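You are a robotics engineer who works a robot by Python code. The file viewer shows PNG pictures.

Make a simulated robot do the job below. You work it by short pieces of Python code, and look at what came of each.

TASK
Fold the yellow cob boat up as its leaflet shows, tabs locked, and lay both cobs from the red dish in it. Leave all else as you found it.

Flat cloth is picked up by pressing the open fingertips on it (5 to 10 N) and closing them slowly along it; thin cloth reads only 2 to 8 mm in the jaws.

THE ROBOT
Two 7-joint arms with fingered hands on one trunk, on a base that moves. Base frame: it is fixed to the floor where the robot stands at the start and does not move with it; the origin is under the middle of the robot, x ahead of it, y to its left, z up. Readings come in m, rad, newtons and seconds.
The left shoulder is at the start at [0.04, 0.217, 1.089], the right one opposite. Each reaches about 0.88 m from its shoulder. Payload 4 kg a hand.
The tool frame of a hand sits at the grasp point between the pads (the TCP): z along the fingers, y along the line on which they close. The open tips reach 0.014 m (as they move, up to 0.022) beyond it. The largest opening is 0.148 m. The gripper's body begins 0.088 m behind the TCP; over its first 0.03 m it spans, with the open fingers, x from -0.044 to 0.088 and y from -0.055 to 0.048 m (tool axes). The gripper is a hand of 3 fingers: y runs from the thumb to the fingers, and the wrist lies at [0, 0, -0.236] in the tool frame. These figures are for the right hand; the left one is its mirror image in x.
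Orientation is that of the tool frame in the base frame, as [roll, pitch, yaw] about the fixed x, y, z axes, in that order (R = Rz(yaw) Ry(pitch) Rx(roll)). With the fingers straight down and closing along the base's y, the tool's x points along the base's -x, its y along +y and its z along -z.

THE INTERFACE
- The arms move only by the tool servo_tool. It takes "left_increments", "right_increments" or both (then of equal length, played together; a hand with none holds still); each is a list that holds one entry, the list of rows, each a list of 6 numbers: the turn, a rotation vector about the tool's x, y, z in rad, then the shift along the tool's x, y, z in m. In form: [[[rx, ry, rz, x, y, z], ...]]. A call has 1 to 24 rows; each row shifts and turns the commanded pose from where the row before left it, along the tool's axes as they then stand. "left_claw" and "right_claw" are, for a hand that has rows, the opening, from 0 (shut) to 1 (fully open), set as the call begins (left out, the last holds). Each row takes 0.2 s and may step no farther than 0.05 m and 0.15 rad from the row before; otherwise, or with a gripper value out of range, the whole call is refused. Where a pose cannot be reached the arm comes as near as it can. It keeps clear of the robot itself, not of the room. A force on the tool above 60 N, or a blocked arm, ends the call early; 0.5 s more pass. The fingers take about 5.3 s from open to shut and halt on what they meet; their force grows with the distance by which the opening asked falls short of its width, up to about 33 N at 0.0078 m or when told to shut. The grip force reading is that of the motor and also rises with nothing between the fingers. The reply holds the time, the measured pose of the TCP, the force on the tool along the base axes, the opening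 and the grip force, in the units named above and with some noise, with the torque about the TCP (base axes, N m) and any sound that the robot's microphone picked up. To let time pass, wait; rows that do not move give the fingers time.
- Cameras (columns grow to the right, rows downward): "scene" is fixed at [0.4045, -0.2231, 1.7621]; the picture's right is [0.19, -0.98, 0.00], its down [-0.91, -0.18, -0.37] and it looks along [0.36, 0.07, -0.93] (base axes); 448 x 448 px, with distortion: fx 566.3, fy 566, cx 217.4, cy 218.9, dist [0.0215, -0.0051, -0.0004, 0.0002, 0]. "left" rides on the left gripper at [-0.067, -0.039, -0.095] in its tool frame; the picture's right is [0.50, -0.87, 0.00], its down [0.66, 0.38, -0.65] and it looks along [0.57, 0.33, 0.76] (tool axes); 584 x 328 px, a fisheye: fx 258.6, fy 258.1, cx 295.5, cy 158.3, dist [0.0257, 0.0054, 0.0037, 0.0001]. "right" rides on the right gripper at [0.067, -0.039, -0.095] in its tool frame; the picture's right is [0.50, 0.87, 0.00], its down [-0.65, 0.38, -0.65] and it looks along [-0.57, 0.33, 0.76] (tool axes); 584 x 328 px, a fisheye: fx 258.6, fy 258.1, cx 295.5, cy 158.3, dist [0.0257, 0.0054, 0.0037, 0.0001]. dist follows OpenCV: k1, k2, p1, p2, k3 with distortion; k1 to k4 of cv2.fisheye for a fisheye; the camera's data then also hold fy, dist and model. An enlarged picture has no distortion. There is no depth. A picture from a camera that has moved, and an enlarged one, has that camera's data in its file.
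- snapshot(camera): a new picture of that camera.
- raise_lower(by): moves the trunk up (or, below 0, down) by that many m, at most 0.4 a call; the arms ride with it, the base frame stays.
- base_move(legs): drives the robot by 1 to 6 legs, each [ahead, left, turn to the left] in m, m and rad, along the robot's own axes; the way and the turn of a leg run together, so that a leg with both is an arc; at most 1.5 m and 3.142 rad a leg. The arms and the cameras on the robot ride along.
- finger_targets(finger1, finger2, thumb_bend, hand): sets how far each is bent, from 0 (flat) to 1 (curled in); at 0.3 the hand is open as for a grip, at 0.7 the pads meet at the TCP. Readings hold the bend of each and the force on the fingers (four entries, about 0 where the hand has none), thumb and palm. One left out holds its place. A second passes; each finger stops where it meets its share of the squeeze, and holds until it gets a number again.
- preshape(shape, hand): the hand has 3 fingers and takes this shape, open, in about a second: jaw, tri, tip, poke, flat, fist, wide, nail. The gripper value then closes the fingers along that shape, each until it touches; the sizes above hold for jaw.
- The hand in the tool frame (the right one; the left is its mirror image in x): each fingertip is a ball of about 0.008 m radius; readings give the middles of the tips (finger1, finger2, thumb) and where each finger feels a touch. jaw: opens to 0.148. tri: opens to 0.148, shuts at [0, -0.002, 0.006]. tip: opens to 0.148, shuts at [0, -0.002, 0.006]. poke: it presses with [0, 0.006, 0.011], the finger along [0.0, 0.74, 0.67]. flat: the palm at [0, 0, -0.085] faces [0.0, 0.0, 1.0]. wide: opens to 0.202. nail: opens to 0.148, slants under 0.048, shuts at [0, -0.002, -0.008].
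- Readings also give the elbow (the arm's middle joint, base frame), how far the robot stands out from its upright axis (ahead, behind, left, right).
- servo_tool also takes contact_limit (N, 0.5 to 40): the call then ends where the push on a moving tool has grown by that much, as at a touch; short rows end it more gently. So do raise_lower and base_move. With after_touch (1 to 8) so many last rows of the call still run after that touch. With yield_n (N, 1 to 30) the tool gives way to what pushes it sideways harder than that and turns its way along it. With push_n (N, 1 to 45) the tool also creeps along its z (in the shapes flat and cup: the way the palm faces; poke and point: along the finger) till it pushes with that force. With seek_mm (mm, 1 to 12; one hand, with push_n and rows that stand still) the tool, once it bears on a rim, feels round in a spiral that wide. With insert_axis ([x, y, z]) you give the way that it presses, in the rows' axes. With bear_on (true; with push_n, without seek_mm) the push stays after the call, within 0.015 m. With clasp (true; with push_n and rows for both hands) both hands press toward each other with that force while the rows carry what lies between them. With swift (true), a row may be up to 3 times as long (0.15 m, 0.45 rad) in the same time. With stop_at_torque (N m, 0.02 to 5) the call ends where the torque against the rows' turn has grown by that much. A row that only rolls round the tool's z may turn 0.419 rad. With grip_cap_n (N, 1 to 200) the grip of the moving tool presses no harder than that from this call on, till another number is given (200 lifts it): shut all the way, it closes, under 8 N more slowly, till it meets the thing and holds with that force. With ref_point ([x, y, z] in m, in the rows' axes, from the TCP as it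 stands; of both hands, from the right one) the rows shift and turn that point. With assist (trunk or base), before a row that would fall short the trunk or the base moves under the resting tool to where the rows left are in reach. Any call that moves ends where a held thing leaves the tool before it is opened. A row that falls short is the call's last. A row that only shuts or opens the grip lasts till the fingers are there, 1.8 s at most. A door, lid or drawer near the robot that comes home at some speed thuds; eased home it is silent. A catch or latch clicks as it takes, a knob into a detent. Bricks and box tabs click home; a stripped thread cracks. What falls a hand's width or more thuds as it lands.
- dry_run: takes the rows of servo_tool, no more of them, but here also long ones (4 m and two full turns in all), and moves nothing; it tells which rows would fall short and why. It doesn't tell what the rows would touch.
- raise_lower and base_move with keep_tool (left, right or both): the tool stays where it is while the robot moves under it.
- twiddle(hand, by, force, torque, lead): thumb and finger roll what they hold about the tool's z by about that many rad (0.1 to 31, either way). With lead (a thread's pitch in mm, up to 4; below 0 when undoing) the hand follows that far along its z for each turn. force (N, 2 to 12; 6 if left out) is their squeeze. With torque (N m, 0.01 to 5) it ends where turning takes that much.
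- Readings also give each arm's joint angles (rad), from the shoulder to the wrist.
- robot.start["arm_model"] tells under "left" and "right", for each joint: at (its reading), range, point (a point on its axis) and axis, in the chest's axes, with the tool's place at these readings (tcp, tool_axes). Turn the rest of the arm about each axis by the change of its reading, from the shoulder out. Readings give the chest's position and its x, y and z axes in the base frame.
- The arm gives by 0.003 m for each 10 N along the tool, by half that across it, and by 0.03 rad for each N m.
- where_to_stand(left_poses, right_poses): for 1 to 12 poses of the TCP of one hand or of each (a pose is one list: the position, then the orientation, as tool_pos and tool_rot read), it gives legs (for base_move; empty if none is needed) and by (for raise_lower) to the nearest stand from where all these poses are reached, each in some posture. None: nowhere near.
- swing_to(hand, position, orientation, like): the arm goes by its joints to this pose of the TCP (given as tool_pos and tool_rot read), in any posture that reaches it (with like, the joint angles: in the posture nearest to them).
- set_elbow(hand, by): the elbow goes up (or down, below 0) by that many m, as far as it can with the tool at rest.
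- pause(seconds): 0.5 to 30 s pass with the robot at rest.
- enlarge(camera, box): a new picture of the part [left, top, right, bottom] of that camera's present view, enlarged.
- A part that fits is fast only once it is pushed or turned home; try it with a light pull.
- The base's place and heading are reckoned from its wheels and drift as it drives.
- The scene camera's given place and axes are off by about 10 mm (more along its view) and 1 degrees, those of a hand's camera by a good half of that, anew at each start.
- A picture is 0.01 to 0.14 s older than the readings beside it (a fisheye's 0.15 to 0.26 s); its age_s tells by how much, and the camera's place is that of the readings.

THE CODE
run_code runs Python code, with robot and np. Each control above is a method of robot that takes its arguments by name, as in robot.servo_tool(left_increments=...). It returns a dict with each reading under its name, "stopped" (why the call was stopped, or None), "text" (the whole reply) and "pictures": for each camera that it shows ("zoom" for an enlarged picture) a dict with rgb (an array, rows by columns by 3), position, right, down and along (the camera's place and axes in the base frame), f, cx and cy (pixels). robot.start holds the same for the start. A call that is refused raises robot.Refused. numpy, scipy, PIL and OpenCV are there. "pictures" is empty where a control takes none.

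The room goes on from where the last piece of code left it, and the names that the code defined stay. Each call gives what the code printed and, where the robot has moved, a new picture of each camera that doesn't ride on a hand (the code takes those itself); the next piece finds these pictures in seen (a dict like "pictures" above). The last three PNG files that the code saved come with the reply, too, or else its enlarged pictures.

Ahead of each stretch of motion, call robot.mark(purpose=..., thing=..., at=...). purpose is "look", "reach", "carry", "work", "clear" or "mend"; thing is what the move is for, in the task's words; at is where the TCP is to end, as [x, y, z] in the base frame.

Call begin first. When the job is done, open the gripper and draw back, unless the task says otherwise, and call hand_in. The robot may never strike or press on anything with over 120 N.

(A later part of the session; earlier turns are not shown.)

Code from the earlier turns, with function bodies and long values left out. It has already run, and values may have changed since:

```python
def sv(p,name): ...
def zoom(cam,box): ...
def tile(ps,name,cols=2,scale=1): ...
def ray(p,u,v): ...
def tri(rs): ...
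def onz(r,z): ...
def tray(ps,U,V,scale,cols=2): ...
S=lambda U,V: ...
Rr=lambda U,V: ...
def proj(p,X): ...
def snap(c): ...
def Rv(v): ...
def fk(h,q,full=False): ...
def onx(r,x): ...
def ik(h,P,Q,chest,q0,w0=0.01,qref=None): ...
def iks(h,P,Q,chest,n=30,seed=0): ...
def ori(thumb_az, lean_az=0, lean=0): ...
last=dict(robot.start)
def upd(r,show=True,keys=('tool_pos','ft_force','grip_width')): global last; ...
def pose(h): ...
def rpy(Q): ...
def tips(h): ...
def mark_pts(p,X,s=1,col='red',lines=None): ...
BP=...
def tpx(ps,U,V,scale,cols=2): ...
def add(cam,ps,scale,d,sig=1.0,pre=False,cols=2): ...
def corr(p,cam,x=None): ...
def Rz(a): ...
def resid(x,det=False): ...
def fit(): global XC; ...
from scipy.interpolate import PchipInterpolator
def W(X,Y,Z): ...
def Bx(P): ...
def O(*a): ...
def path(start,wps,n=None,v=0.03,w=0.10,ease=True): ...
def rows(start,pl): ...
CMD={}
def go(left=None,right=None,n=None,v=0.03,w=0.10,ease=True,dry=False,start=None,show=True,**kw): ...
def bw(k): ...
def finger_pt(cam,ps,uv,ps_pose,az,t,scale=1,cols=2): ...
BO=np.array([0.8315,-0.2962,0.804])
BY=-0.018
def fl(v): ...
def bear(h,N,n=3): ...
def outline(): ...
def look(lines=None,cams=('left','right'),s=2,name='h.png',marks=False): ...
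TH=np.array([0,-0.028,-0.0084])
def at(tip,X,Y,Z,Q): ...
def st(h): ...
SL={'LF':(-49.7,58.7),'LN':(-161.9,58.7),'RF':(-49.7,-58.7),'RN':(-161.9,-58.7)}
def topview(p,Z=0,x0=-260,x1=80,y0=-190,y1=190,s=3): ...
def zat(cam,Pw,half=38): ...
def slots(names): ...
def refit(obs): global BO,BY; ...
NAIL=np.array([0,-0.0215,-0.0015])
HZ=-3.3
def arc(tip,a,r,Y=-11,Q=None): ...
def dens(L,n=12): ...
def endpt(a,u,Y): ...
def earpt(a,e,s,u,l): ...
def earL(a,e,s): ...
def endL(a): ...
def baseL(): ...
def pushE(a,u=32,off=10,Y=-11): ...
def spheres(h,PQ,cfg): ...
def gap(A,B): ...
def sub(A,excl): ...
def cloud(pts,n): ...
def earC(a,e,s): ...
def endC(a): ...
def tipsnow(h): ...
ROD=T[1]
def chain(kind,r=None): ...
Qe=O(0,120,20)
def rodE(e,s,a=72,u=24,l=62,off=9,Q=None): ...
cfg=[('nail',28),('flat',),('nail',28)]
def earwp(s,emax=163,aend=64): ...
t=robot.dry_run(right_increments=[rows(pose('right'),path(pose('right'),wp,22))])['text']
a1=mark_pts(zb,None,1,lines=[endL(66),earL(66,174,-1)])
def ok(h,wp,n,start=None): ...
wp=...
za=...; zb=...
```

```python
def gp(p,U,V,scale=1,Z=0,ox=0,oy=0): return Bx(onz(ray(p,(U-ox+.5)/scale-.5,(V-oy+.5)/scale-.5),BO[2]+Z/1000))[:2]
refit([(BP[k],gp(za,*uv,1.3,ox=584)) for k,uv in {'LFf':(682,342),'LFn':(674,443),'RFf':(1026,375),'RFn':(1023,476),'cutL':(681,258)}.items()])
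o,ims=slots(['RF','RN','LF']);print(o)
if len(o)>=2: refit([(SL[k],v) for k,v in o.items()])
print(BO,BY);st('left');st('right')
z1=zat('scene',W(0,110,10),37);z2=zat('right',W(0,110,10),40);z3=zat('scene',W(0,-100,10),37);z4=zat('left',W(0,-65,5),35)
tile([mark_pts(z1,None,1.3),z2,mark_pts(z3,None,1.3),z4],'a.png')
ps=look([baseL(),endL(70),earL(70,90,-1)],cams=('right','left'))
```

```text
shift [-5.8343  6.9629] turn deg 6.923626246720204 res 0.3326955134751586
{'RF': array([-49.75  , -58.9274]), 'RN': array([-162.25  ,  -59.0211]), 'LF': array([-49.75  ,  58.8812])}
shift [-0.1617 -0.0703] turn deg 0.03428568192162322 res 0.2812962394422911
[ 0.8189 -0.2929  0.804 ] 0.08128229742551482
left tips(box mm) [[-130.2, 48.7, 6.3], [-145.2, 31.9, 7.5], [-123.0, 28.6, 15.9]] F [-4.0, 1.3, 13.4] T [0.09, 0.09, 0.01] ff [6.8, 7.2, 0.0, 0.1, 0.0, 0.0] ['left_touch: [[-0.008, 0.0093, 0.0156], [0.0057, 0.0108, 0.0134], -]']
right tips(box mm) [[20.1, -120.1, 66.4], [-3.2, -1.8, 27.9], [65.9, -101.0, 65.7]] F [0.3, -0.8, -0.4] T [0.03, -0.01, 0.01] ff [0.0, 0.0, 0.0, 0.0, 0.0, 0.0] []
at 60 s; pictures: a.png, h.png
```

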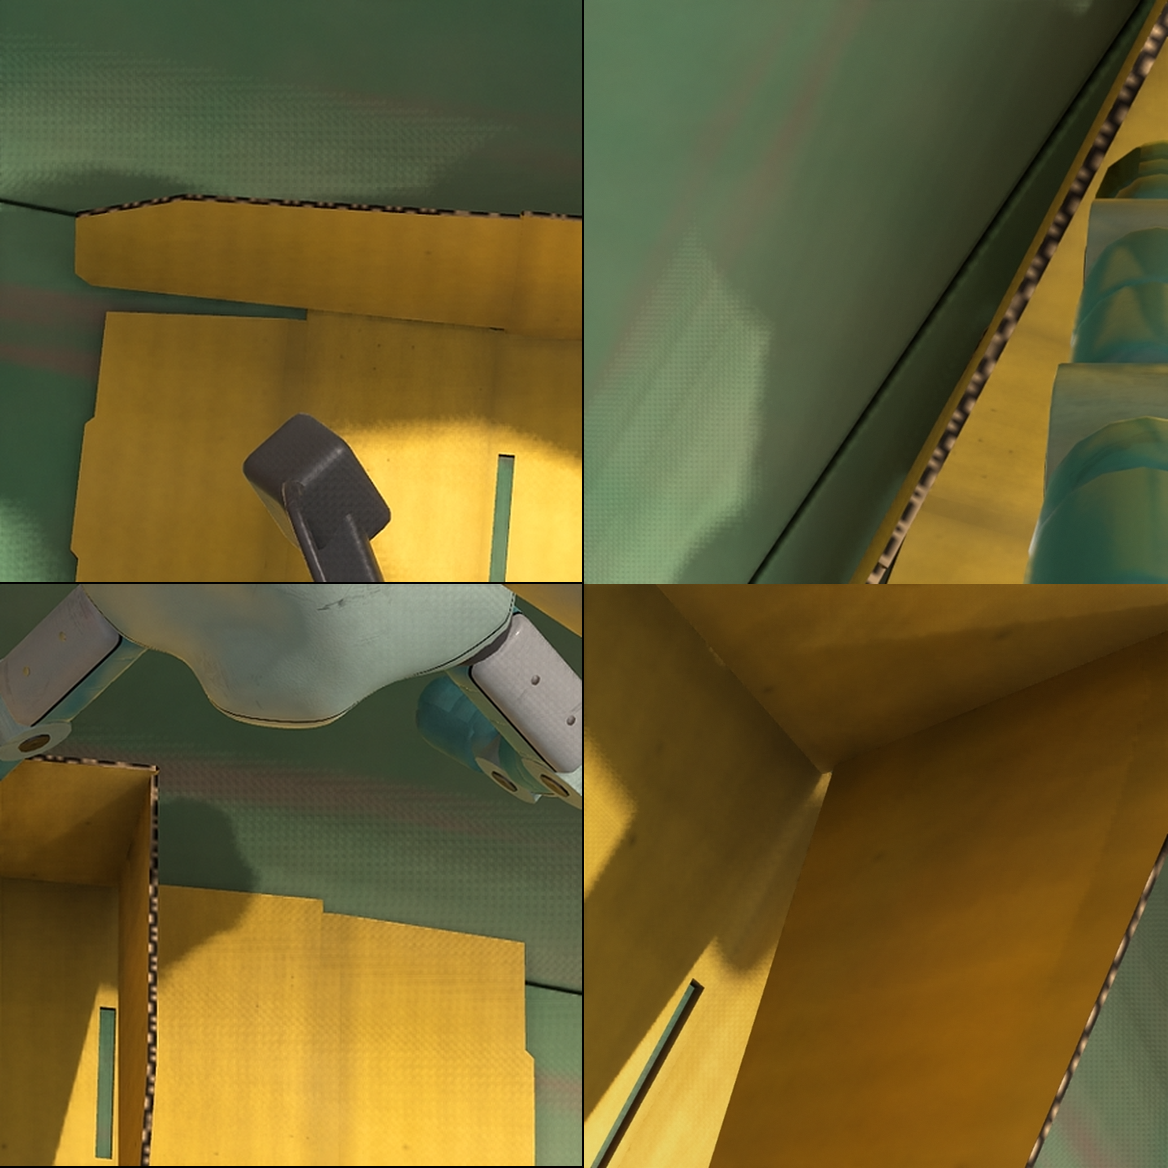

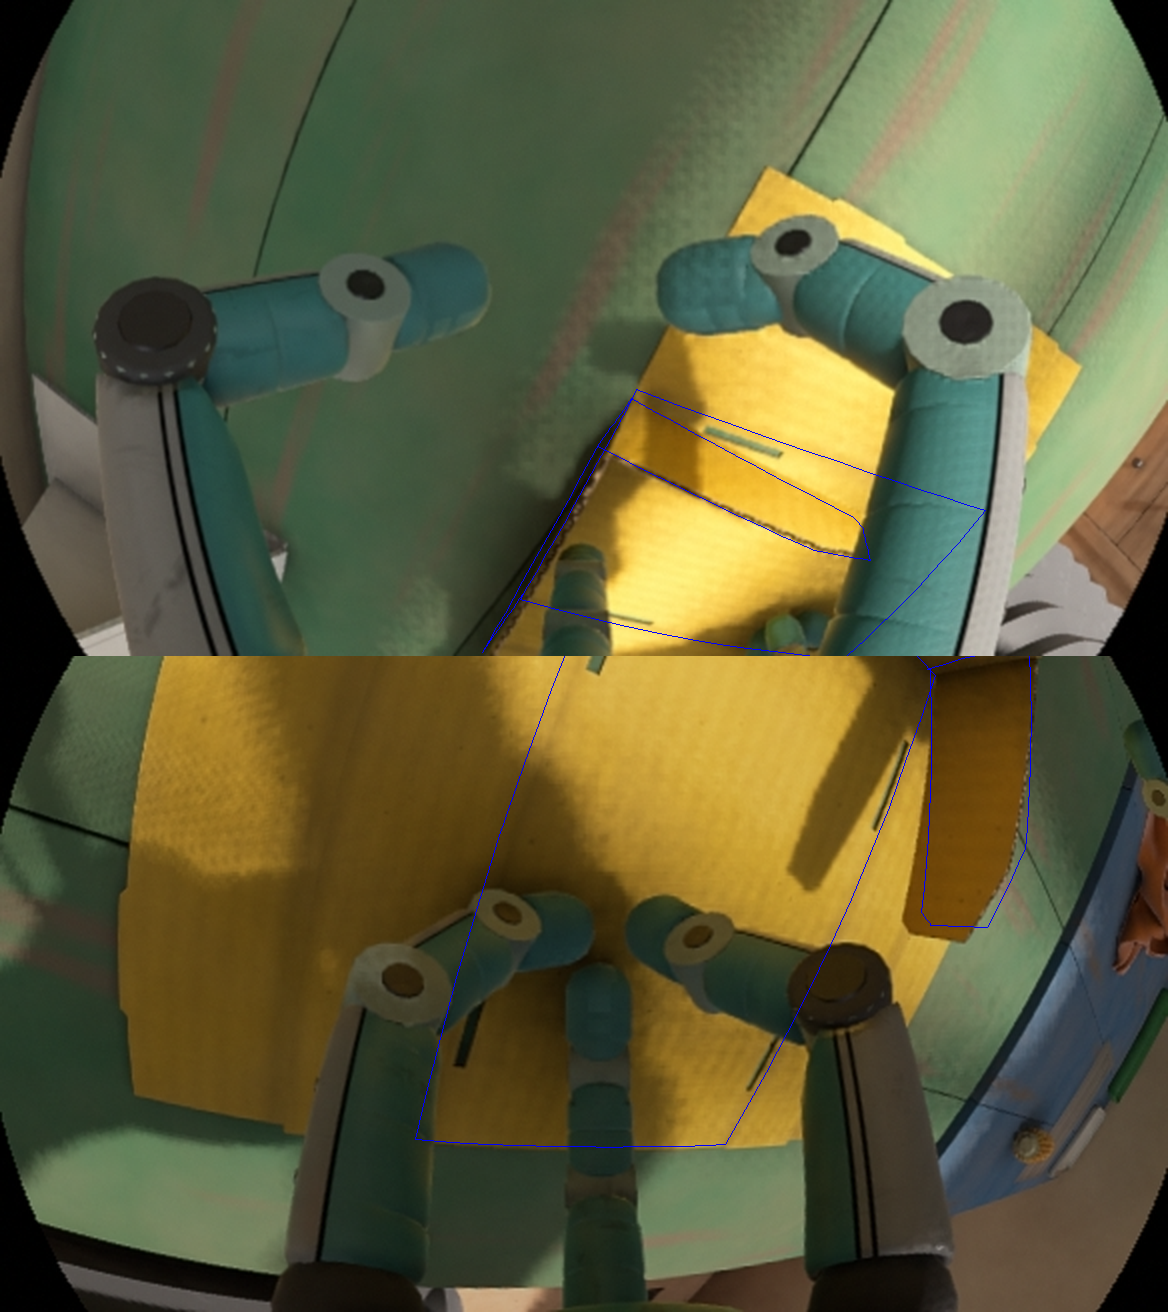

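```python
ROD=np.array(last['right_fingertips'][1]);print(ROD)
Qe=O(0,120,20)
wp=[at(ROD,-4,8,56,Qe),at(ROD,28,85,60,Qe),at(ROD,38,122,44,Qe),at(ROD,33,130,20,Qe),rodE(0,1,a=71,u=22,l=68,off=13)]
robot.mark(purpose='mend',thing='left ear of the yellow cob boat',at=fl(wp[-1][0]))
for w_ in wp[1:4]:
    A=spheres('right',w_,cfg);Pw=np.array([W(*c[:3]) for c in A[0]]);m=Pw[:,1]+A[0][:,3]/1000>-0.2;print('max x near leaflet',(Pw[m,0]+A[0][m,3]/1000).max() if m.any() else None)
if ok('right',wp,13):
    go(right=wp,n=13,show=False);st('right')
    go(right=[rodE(e,1,a=70,u=22,l=68,off=11) for e in (8,20)],n=5,ease=False,start=CMD,contact_limit=3.5);st('right')
    za=zat('scene',W(-10,100,20),45)
    tile([mark_pts(za,None,1.3,lines=[endL(72),earL(72,20,1)])],'a.png',cols=1)
```

```text
[-0.096   0.0551 -0.0121]
max x near leaflet 0.9103000563677316
max x near leaflet 0.931452923221644
max x near leaflet 0.9258198885661566
right tips(box mm) [[56.1, 16.1, 52.4], [19.1, 130.9, 13.8], [99.4, 40.5, 51.8]] F [-0.6, -0.2, 0.3] T [-0.02, 0.01, 0.01] ff [0.0, 0.0, 0.0, 0.0, 0.0, 0.1] []
stopped: None | clock: 64.9 ; right joints allow a turn about the tool's z of: [2.793, -3.491]
  left tool_pos=[0.6821, -0.2683, 0.8197] ft_force=[-0.2, -0.5, 14.2] grip_width=0.0133
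  right tool_pos=[0.8659, -0.2516, 0.8505] ft_force=[0.7, -0.2, -0.2] grip_width=0.0333
right tips(box mm) [[33.6, 16.6, 58.8], [-5.9, 134.5, 21.4], [76.9, 41.0, 58.2]] F [0.7, -0.2, -0.2] T [-0.01, 0.02, -0.04] ff [0.0, 0.3, 0.0, 0.0, 0.1, 0.0] ['right_touch: [-, [-0.086, 0.0581, -0.027], -]']
at 65 s; pictures: scene, a.png
```

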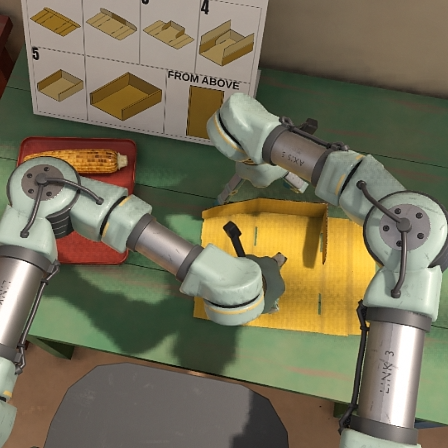

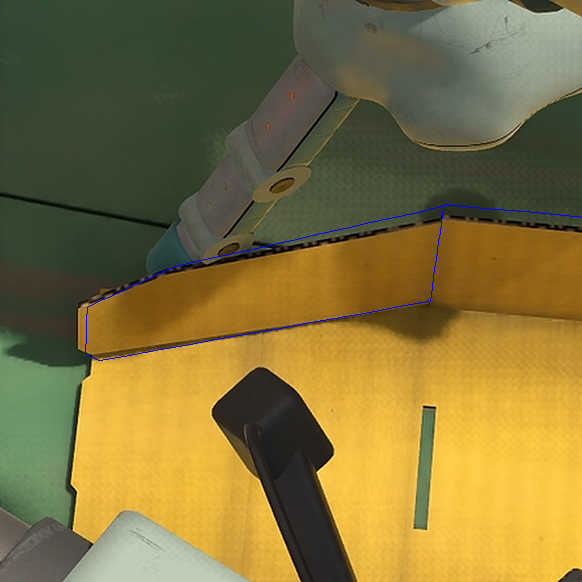

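```python
LH=spheres('left',pose('left'),[('jaw',14)]*3)
spec=((40,72,12,66),(60,72,12,65),(82,72,12,64),(105,70,12,64),(130,68,10,64),(152,66,9,64),(168,66,9,64))
wp=[rodE(e,1,a=a,u=22,l=l,off=o_) for e,a,o_,l in spec]
print([ (gap(spheres('right',w_,cfg),LH)[0],gap(LH,earC(72,s_[0],1))[0]) for w_,s_ in zip(wp,spec)])
robot.mark(purpose='work',thing='left ear of the yellow cob boat',at=fl(wp[-1][0]))
if ok('right',wp,14):
    go(right=wp,n=14,start=CMD);st('right')
    zb=zat('right',W(5,0,30),60);za=zat('scene',W(-20,0,20),55)
    L=[endL(66),earL(66,168,1)]
    tile([mark_pts(zb,None,1,lines=L),mark_pts(za,None,1.3,lines=L)],'a.png')
```

```text
[(np.float64(50.7), np.float64(82.2)), (np.float64(44.5), np.float64(54.7)), (np.float64(47.9), np.float64(32.6)), (np.float64(52.6), np.float64(19.1)), (np.float64(56.7), np.float64(43.3)), (np.float64(75.4), np.float64(80.7)), (np.float64(91.6), np.float64(102.4))]
stopped: None | clock: 69.3 ; right joints allow a turn about the tool's z of: [2.967, -3.491]
  left tool_pos=[0.6809, -0.2685, 0.8197] ft_force=[-0.6, 0.5, 13.7] grip_width=0.0132
  right tool_pos=[0.8701, -0.3798, 0.8573] ft_force=[-0.4, -0.3, -0.1] grip_width=0.0333
right tips(box mm) [[27.4, -111.6, 65.6], [-12.3, 6.3, 28.3], [70.7, -87.1, 65.0]] F [-0.4, -0.3, -0.1] T [0.01, -0.03, 0.0] ff [0.1, 0.2, 0.1, 0.0, 0.0, 0.0] []
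at 69 s; pictures: scene, a.png
```

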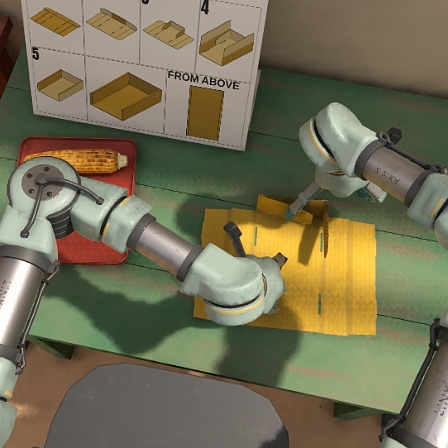

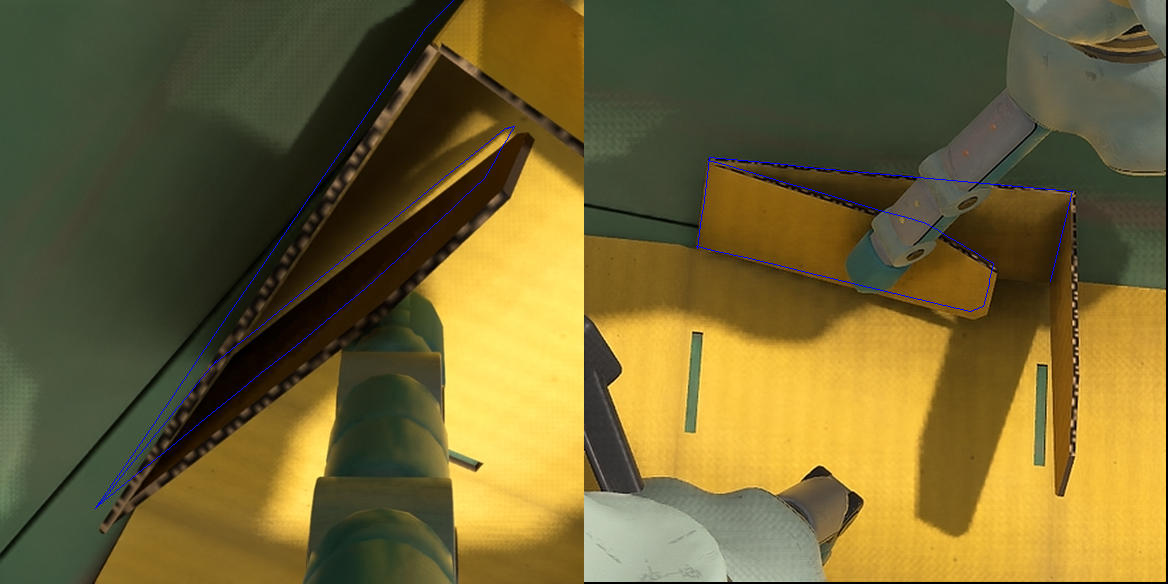

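```python
Qn=O(-90,-90,7)
tg=at(TH,-135,-168,22,Qn)
robot.mark(purpose='clear',thing='left ear of the yellow cob boat',at=fl(at(ROD,-50,-8,78,Qe)[0]))
go(right=[rodE(150,1,a=68,u=27,l=68),rodE(132,1,a=70,u=38,l=76),at(ROD,-50,-8,78,Qe)],n=6,start=CMD,show=False)
robot.mark(purpose='reach',thing='right flap of the yellow cob boat',at=fl(tg[0]))
wp=[(W(-60,-150,90),O(-40,120,8)),(W(-120,-146,45),O(-80,-90,5)),tg]
if ok('right',wp,18):
    go(right=wp,n=18,start=CMD,right_claw=0.27);st('right')
    print(last['right_shape'],last['right_fingertips'],last['right_bend'],last['right_joint angles'])
    ps=look([baseL(),endL(67),earL(67,90,-1),earL(67,90,1),dens([(-205,-153.6,0),(-6,-153.6,0)])],cams=('right','left'))
```

```text
stopped: None | clock: 75.2 ; right joints allow a turn about the tool's z of: [1.047, -5.061]
  left tool_pos=[0.6833, -0.2668, 0.8189] ft_force=[0.0, 1.4, 11.5] grip_width=0.0144
  right tool_pos=[0.6955, -0.4412, 0.8204] ft_force=[-0.3, 0.6, -0.5] grip_width=0.0389
right tips(box mm) [[-159.0, -124.3, 26.4], [-111.1, -124.8, 26.5], [-134.2, -166.9, 20.3]] F [-0.3, 0.6, -0.5] T [-0.03, 0.01, 0.01] ff [0.0, 0.0, 0.0, 0.2, 0.0, 0.0] []
nail [[0.0239, 0.0147, -0.0083], [-0.024, 0.0141, -0.0084], [-0.0008, -0.0284, -0.0075]] [0.63, 0.64, 0.52] [1.583, 1.021, -1.695, 2.0, -2.03, 1.634, 1.962]
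at 75 s; pictures: scene, h.png
```

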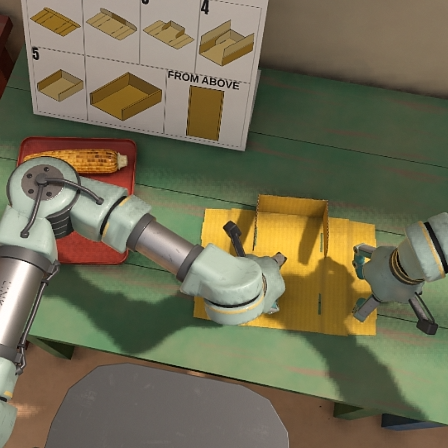

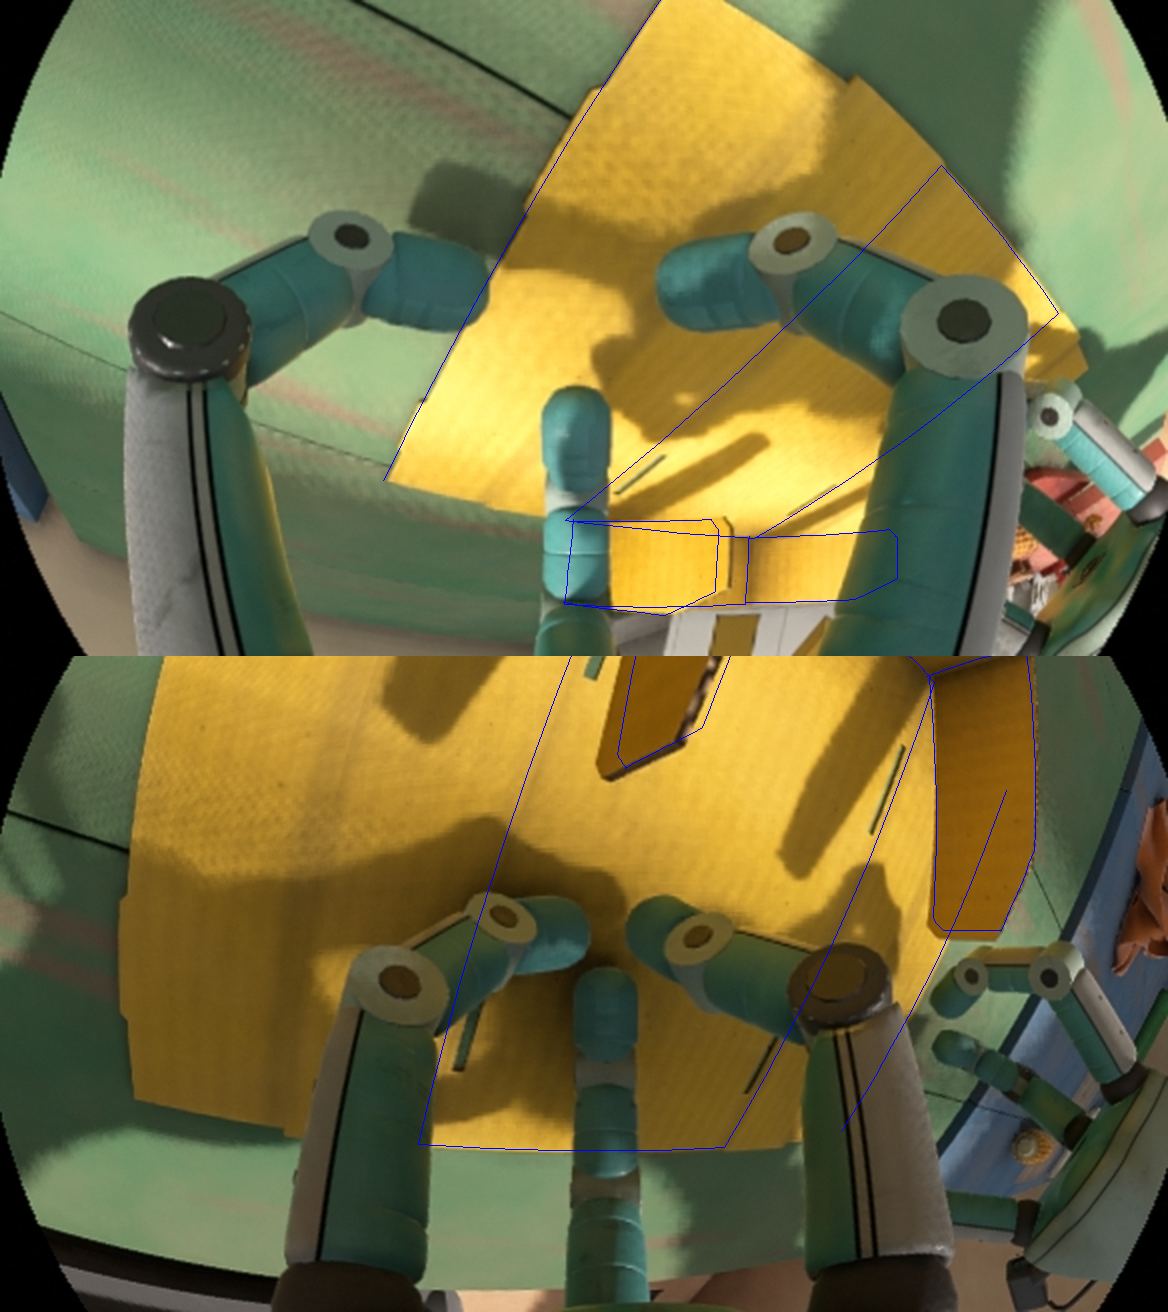

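```python
robot.mark(purpose='reach',thing='right flap of the yellow cob boat',at=fl(at(TH,-135,-160,4,Qn)[0]))
go(right=[at(TH,-135,-166,11,Qn),at(TH,-135,-166,1,Qn)],n=12,ease=False,start=CMD,contact_limit=2.5)
st('right')
tile([zoom('right',[150,60,350,260])],'a.png',cols=1,scale=1.2)
```

```text
stopped: stopped in row 12 (right hand): the force on the tool changed by as much as was asked; the commanded pose now lies on the row's line, as far along as the tool got | clock: 78.2 ; right joints allow a turn about the tool's z of: [1.047, -5.061] ; stopped in row 12 (right hand): the force on the tool changed by as much as was asked; the commanded pose now lies on the row's line, as far along as the tool got
  left tool_pos=[0.6831, -0.2672, 0.8192] ft_force=[0.7, 1.6, 13.1] grip_width=0.0133
  right tool_pos=[0.6971, -0.4401, 0.8025] ft_force=[-0.3, 0.3, 2.1] grip_width=0.0389
right tips(box mm) [[-157.3, -123.3, 8.5], [-109.4, -123.8, 8.6], [-132.5, -165.9, 2.5]] F [-0.3, 0.3, 2.1] T [-0.07, -0.03, 0.03] ff [0.1, 0.0, 0.0, 0.2, 1.8, 0.1] ['right_touch: [-, -, [0.0003, -0.0277, -0.0002]]']
at 78 s; pictures: scene, a.png
```

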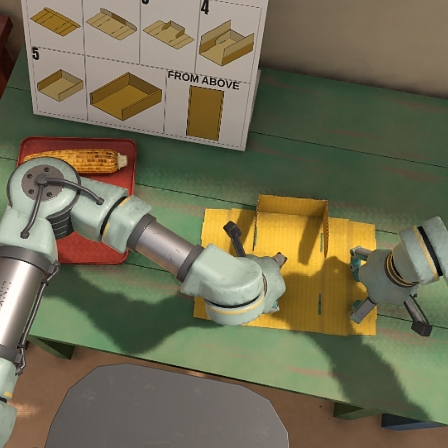

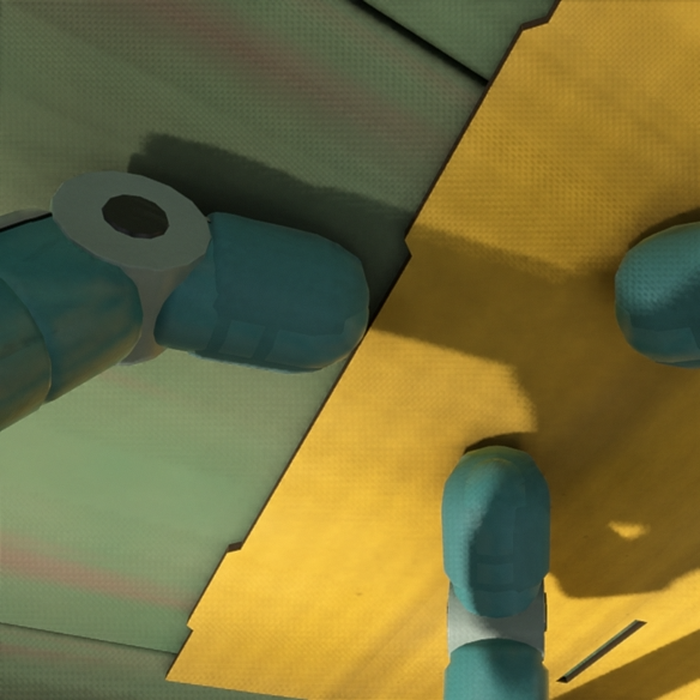

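```python
CMD['right']=at(TH,-135,-166,2.5,Qn)
robot.mark(purpose='work',thing='right flap of the yellow cob boat',at=fl(at(TH,-135,-154.5,13,Qn)[0]))
go(right=[at(TH,-135,-156,2.0,Qn)],n=6,ease=False,start=CMD,contact_limit=8,show=False);st('right')
a1=zoom('right',[150,60,350,260])
go(right=[at(TH,-135,-155,2.2,Qn),at(TH,-135,-155,6,Qn),at(TH,-135,-154.5,13,Qn)],n=7,ease=False,start=CMD);st('right')
tile([a1,zoom('right',[150,60,350,260])],'a.png',cols=2,scale=1.1)
ps=look(cams=('right',))
```

```text
right tips(box mm) [[-159.5, -116.2, 9.4], [-111.6, -116.9, 9.6], [-135.6, -159.2, 4.1]] F [-0.3, -6.7, 2.7] T [-0.13, -0.04, -0.02] ff [0.0, 0.0, 0.1, 0.0, 8.2, 0.0] ['right_touch: [-, -, [0.0011, -0.026, 0.0002]]']
stopped: None | clock: 82.7 ; right joints allow a turn about the tool's z of: [1.047, -5.061]
  left tool_pos=[0.6823, -0.2672, 0.8196] ft_force=[-1.1, 2.7, 13.4] grip_width=0.0134
  right tool_pos=[0.6955, -0.4328, 0.811] ft_force=[1.0, -8.3, -0.2] grip_width=0.0394
right tips(box mm) [[-158.3, -115.7, 16.8], [-110.4, -116.5, 17.0], [-134.2, -158.3, 11.3]] F [1.0, -8.3, -0.2] T [-0.05, -0.03, -0.02] ff [0.1, 0.1, 0.1, 0.1, 8.7, 0.0] ['right_touch: [-, -, [0.002, -0.023, -0.0006]]']
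at 83 s; pictures: scene, a.png, h.png
```

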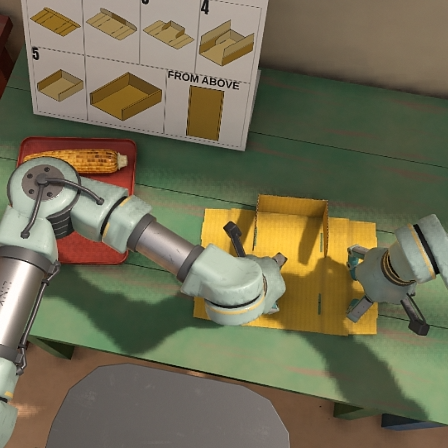

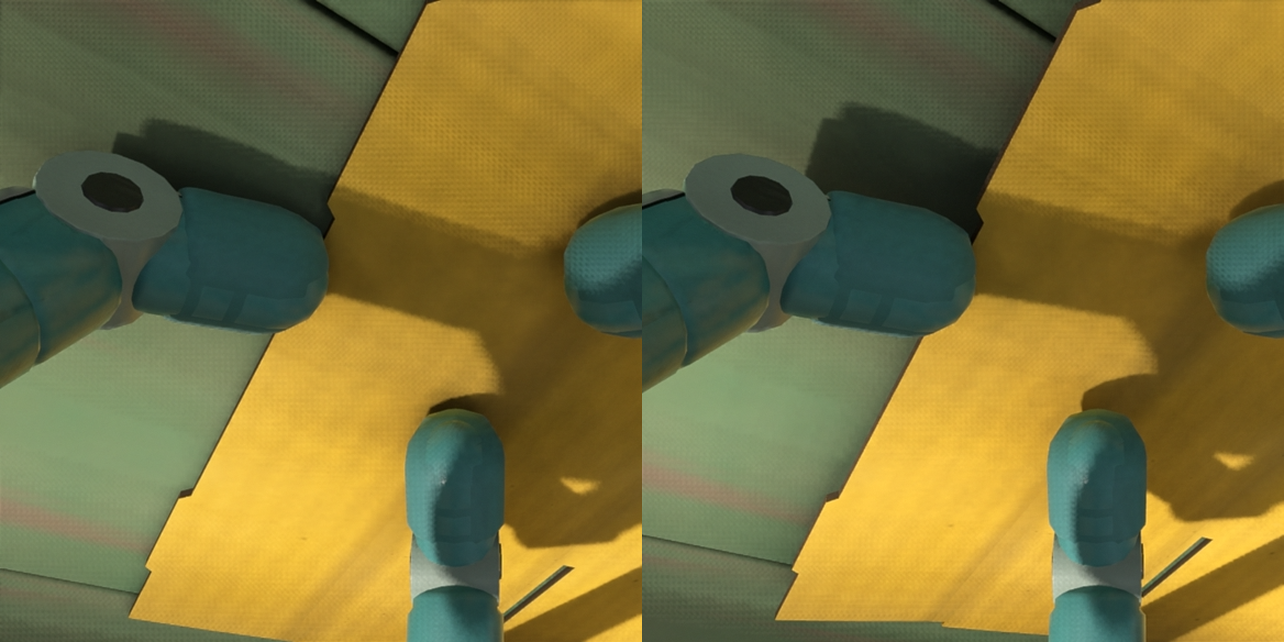

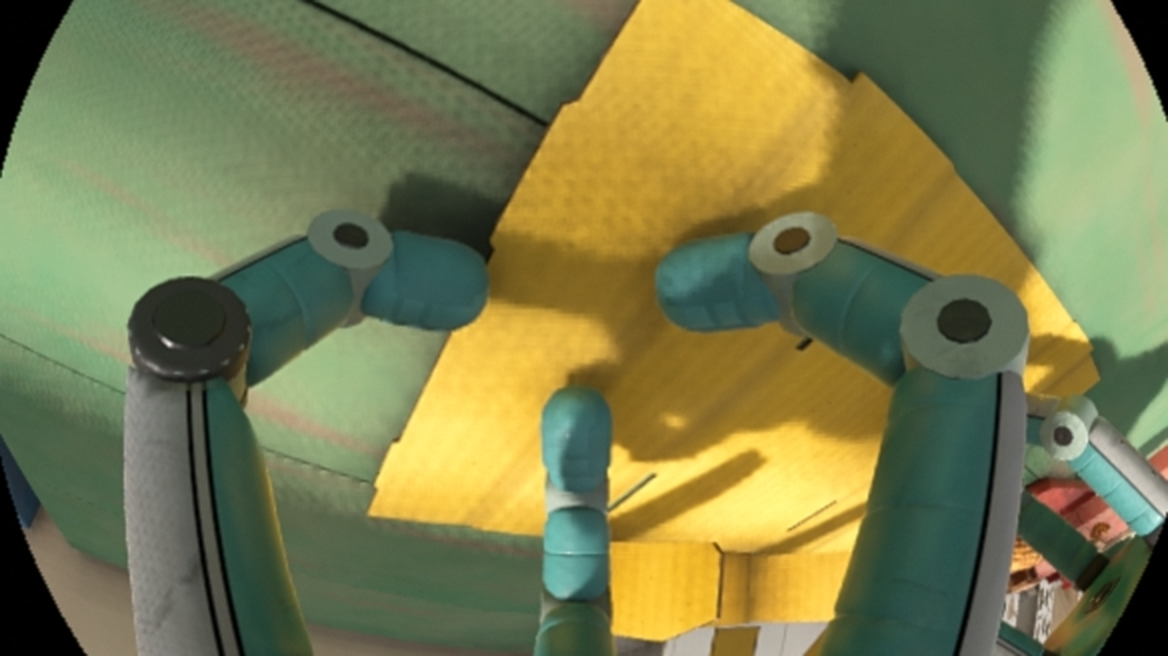

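```python
def arcS(a,r,s=-1,X=-135,Q=None,tip=None):
    return at(NAIL if tip is None else tip,X,s*(112.7+r*np.cos(np.radians(a))),HZ+r*np.sin(np.radians(a)),Qn if Q is None else Q)
wp=[arcS(a,r) for a,r in ((25,37.5),(38,38.3),(50,39),(65,39.7),(80,40.2),(97,40.5))]
robot.mark(purpose='work',thing='right flap of the yellow cob boat',at=fl(wp[-1][0]))
go(right=wp,n=12,start=CMD);st('right')
def sidepts(al,b,c):
    a=np.radians([al,al+b,al+b+c]);p=[np.zeros(2)]
    for L_,t in zip((41.8,5.5,40.9),a): p.append(p[-1]+L_*np.array([-np.cos(t),np.sin(t)]))
    return np.array(p)
def sideL(al,b,c,s):
    p=sidepts(al,b,c);f=lambda X,i:(X,s*(65.4-p[i,0]),p[i,1]-1)
    return dens([f(-211,0),f(-211,1),f(-207,2),f(-205,3),f(-6.4,3),f(-4,2),f(0,1),f(-211,1),f(0,1),f(0,0)])
ps=look([sideL(0,20,77,-1)],cams=('right','left'))
```

```text
stopped: None | clock: 85.8 ; right joints allow a turn about the tool's z of: [1.396, -5.236]
  left tool_pos=[0.6824, -0.267, 0.8198] ft_force=[0.9, 2.1, 13.3] grip_width=0.0132
  right tool_pos=[0.6906, -0.3915, 0.846] ft_force=[-2.2, -3.7, 8.5] grip_width=0.0395
right tips(box mm) [[-159.8, -74.1, 51.8], [-111.9, -74.9, 52.0], [-136.1, -115.6, 48.0]] F [-2.2, -3.7, 8.5] T [-0.19, 0.04, -0.04] ff [0.1, 0.1, 0.1, 0.0, 8.4, 0.0] ['right_touch: [-, -, [0.0046, -0.0227, -0.0023]]']
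at 86 s; pictures: scene, h.png
```

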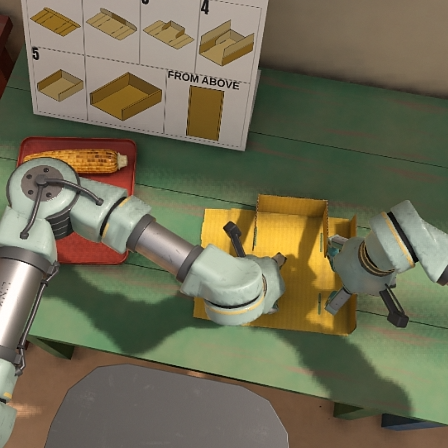

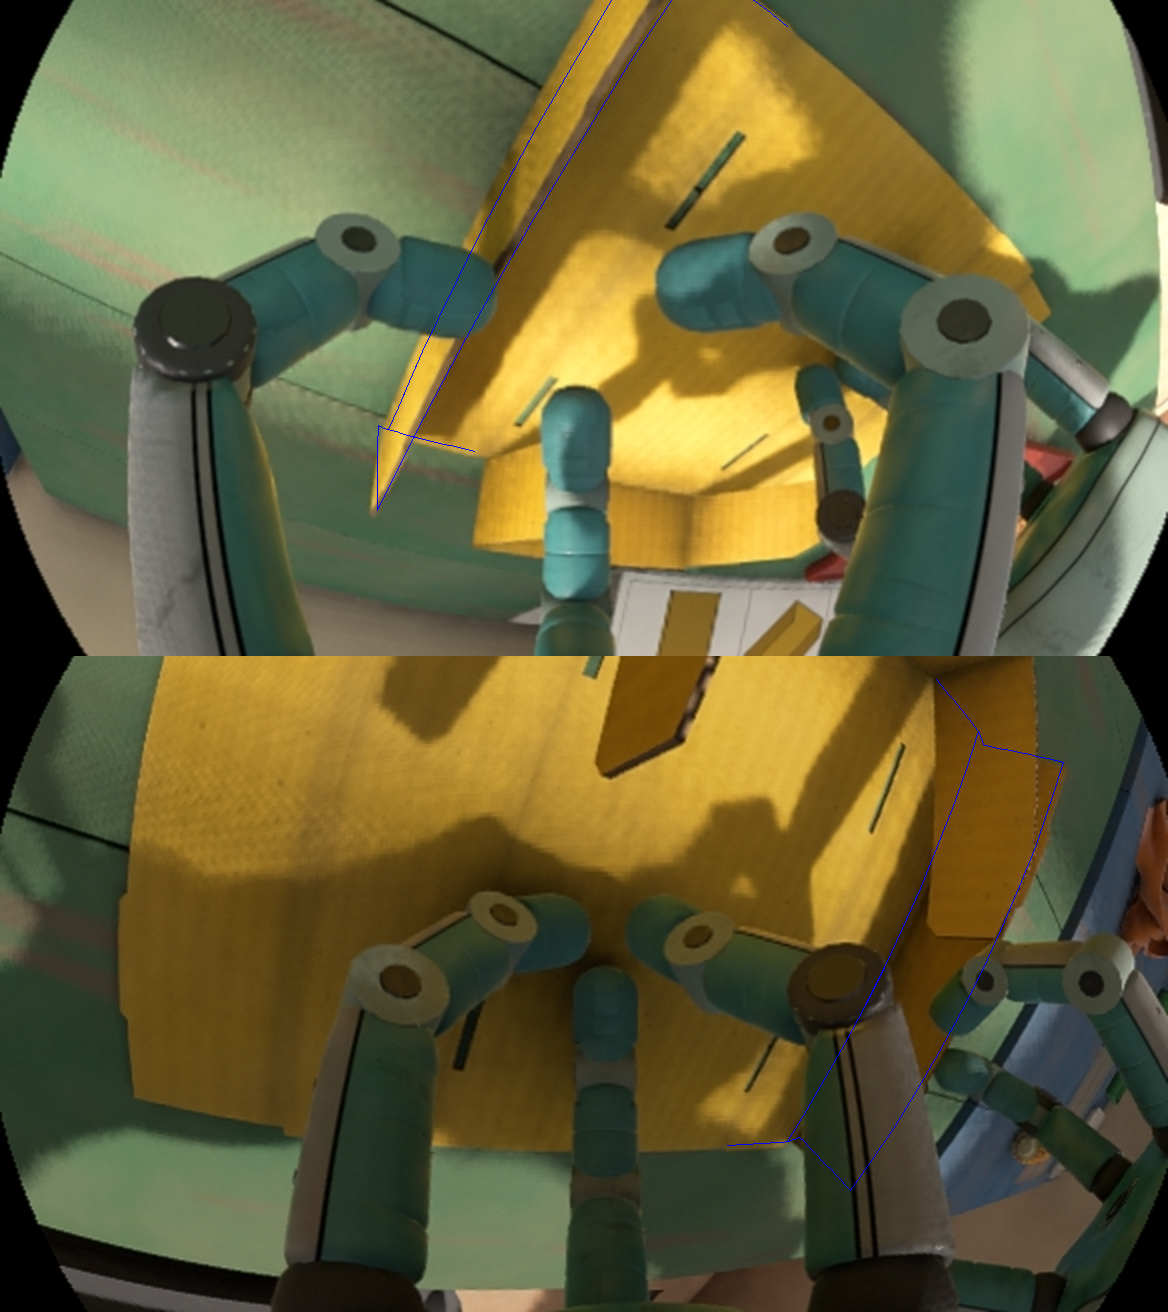

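```python
tg=(W(-140,-185,58),O(-90,-90,10))
robot.mark(purpose='reach',thing='right flap of the yellow cob boat',at=fl(tg[0]))
go(right=[arcS(85,48),(W(-137,-135,58),Qn),tg],n=7,start=CMD,show=False);st('right')
o,ims=slots(['RF','RN','LF']);print(o)
ps=look([sideL(0,0,30,-1),sideL(0,0,40,-1)],cams=('right','left'))
```

```text
right tips(box mm) [[-162.4, -172.0, 69.6], [-114.5, -172.6, 69.6], [-138.5, -213.8, 61.6]] F [0.0, -0.7, -0.2] T [0.0, -0.01, 0.02] ff [0.1, 0.0, 0.0, 0.0, 0.0, 0.1] []
{'RF': array([-49.5   , -58.5505]), 'RN': array([-162.    ,  -58.7502])}
at 88 s; pictures: scene, h.png
```

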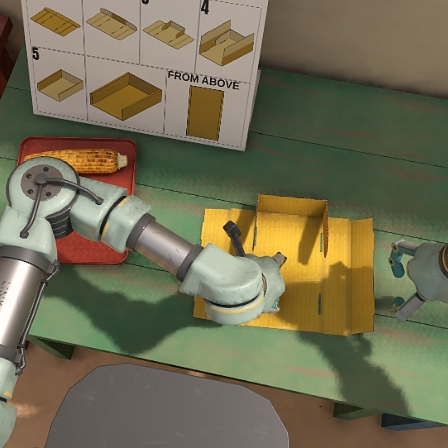

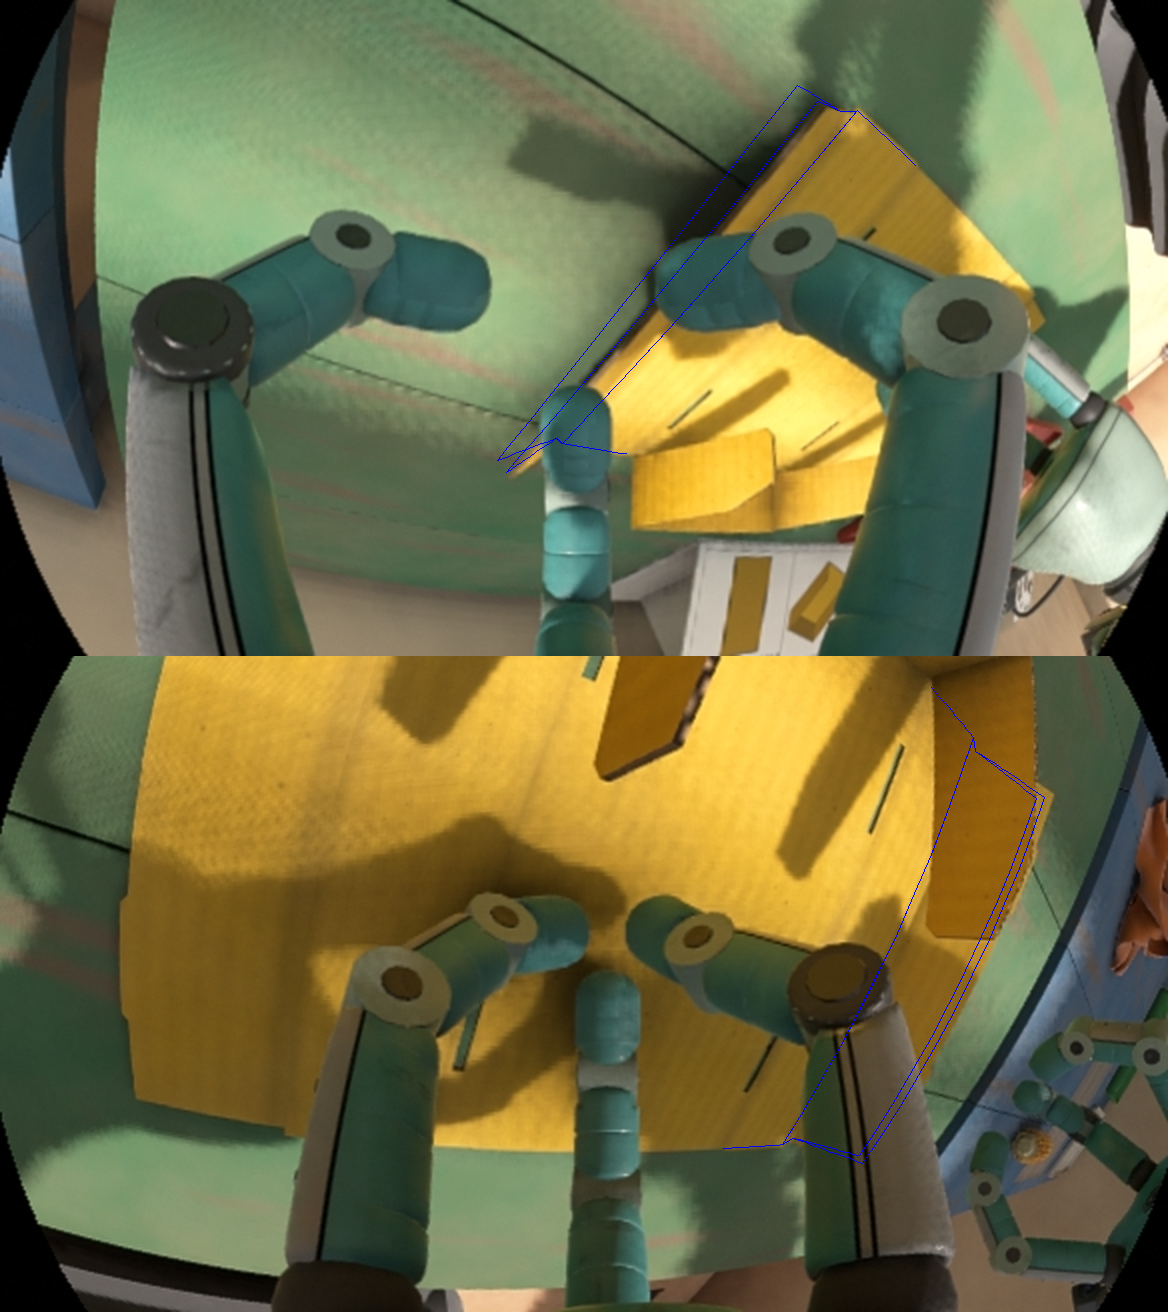

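```python
def Ipos(al,be,d,b=None):
    b=be*0.42 if b is None else b
    p=sidepts(al,b,be-b);t=(p[3]-p[2])/40.9;n=np.array([-t[1],t[0]]);return p[2]+d*t+9*n
def hand2d(I,lam,D):
    r=D/1.5;c=chain('jaw',r);l=np.radians(lam);u=np.array([np.cos(l),np.sin(l)]);up=np.array([-np.sin(l),np.cos(l)])
    pts=np.array([c[j+1]+(c[j]-c[j+1])*t for j in (2,1) for t in np.linspace(0,1,12)]);ax=I-u*r/2
    return [ax+np.outer(pts[:,0]*f,u)+np.outer(6-pts[:,1],up) for f in (0.5,-1)]
def sim(keys,mu=1.0,err=(0,0),q0=(0,3,40),mx=(0,25,91),N=25):
    q=np.array(q0,float);mx=np.array(mx,float);ft=[0.,0.];out=[];prev=None;kc=1.5
    K=np.array(keys,float);tt=np.linspace(0,len(K)-1,(len(K)-1)*N+1);tr=PchipInterpolator(np.arange(len(K)),K)(tt)
    for it,k in enumerate(tr):
        H=hand2d(k[:2]+err,k[2],k[3]);prev=prev or H
        dH=[a-b for a,b in zip(H,prev)];prev=H;Fs=[]
        for sub_ in range(14):
            p=sidepts(*q);mx=np.maximum(mx,q);rest=0.58*np.maximum(mx-22,0)
            tau=-72*np.radians(q-rest);Kk=np.eye(3)*110.;cs=[];Fs=[]
            for i in (0,1):
                best=None
                for sg in range(3):
                    a,b=p[sg],p[sg+1];t=np.clip((H[i]-a)@(b-a)/((b-a)@(b-a)),0,1);c=a+np.outer(t,b-a);ds=np.linalg.norm(H[i]-c,axis=1);j=ds.argmin()
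                    if best is None or ds[j]<best[0]: best=(ds[j],sg,c[j],j,t[j])
                ds,sg,c,j,t_=best
                if ds>9: ft[i]=0;Fs.append(None);continue
                n=(c-H[i][j])/ds;tg=np.array([-n[1],n[0]]);c=c-n
                J=np.array([[(c-p[m])[1],-(c-p[m])[0]] if m<=sg else [0,0] for m in range(3)])
                if sub_==0: ft[i]+=kc*(dH[i][j]@tg+8*np.radians(k[2]-tr[max(it-1,0)][2]))
                fn=kc*(9-ds);ft[i]=np.clip(ft[i],-mu*fn,mu*fn);tau+=J@(fn*n+ft[i]*tg);Kk+=kc*J@J.T;cs.append((i,J@tg));Fs.append((sg,round(t_*(42,5.5,41)[sg]),round(fn,1),round(ft[i],1)))
            for m in (1,2):
                if p[m,1]<0:
                    J=np.array([-(p[m]-p[x])[0] if x<m else 0 for x in range(3)]);tau+=J*(-p[m,1]*5);Kk+=5*np.outer(J,J)
            dq=np.linalg.solve(Kk,tau);q+=np.degrees(dq)
            for i,Jt in cs: ft[i]-=kc*Jt@dq
        if it%N==0: out.append(f"a={q[0]:.0f} b={q[1]:.0f} c={q[2]:.0f} I={Fs[0] and tuple(map(float,Fs[0]))} O={Fs[1] and tuple(map(float,Fs[1]))}")
    return out
keys=[(-92,27,15,46),(-86,27,15,46)]+[(*Ipos(al,be,d),lam,D) for al,be,d,lam,D in ((8,55,41,20,46),(22,65,40,26,46),(45,76,37,33,46),(70,86,33,36,46),(88,95,30,28,46),(90,115,28,20,43),(90,135,26,10,38),(90,160,25,0,31),(90,180,24,-5,23))]
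print(np.round(keys,1))
for mu,err in ((1.0,(0,0)),(0.6,(0,0)),(1.5,(2,-3))):
    print(mu,err);print('\n'.join(sim(keys,mu,err)))
```

```text
[[-92.   27.   15.   46. ]
 [-86.   27.   15.   46. ]
 [-72.7  41.1  20.   46. ]
 [-53.4  59.3  26.   46. ]
 [-19.5  71.3  33.   46. ]
 [ 13.7  66.2  36.   46. ]
 [ 32.3  53.5  28.   46. ]
 [ 33.3  41.8  20.   43. ]
 [ 29.3  32.8  10.   38. ]
 [ 22.1  23.5   0.   31. ]
 [ 14.3  19.2  -5.   23. ]]
1.0 (0, 0)
a=0 b=2 c=40 I=None O=None
a=-0 b=1 c=41 I=(2.0, 41.0, 0.7, -0.4) O=None
a=4 b=11 c=50 I=(2.0, 41.0, 0.4, -0.2) O=None
a=22 b=14 c=51 I=(2.0, 41.0, 0.3, 0.2) O=None
a=48 b=18 c=54 I=(2.0, 36.0, 0.5, 0.4) O=None
a=74 b=24 c=58 I=(2.0, 31.0, 0.7, 0.6) O=None
a=91 b=30 c=62 I=(2.0, 29.0, 0.9, 0.4) O=(0.0, 32.0, 0.6, -0.5)
a=92 b=44 c=68 I=(2.0, 27.0, 1.3, 0.2) O=(0.0, 27.0, 1.5, -1.5)
a=90 b=59 c=74 I=(2.0, 27.0, 1.6, 0.5) O=(0.0, 26.0, 1.7, -1.7)
a=87 b=78 c=78 I=(2.0, 26.0, 1.8, 1.4) O=(0.0, 24.0, 1.9, -1.9)
a=85 b=90 c=83 I=(2.0, 25.0, 2.1, 1.4) O=(0.0, 22.0, 3.5, -3.4)
0.6 (0, 0)
a=0 b=2 c=40 I=None O=None
a=-0 b=2 c=41 I=(2.0, 41.0, 0.5, -0.3) O=None
a=5 b=11 c=49 I=(2.0, 41.0, 0.4, -0.2) O=None
a=16 b=17 c=55 I=(2.0, 41.0, 0.5, 0.1) O=None
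a=0 b=2 c=40 I=None O=None
a=0 b=2 c=40 I=None O=None
a=-0 b=2 c=40 I=None O=None
a=-0 b=2 c=40 I=None O=None
a=-0 b=2 c=40 I=None O=None
a=-0 b=2 c=40 I=None O=None
a=-0 b=2 c=40 I=None O=None
1.5 (2, -3)
a=0 b=2 c=40 I=None O=None
a=-0 b=1 c=44 I=(2.0, 41.0, 2.2, -1.7) O=None
a=4 b=13 c=52 I=(2.0, 41.0, 0.5, -0.3) O=None
a=23 b=16 c=52 I=(2.0, 37.0, 0.4, 0.1) O=None
a=50 b=20 c=55 I=(2.0, 32.0, 0.6, 0.3) O=None
a=79 b=24 c=58 I=(2.0, 27.0, 0.8, 0.6) O=None
a=97 b=31 c=60 I=(2.0, 25.0, 1.0, 0.9) O=None
a=99 b=47 c=66 I=(2.0, 23.0, 1.3, 1.2) O=(0.0, 23.0, 0.2, -0.3)
a=98 b=65 c=69 I=(2.0, 23.0, 1.5, 2.0) O=None
a=93 b=82 c=75 I=(2.0, 26.0, 1.6, 2.4) O=(0.0, 20.0, 1.3, -1.8)
a=91 b=94 c=79 I=(2.0, 26.0, 1.8, 2.7) O=(0.0, 18.0, 3.3, -4.8)
at 88 s; pictures: none, as the robot has not moved
```

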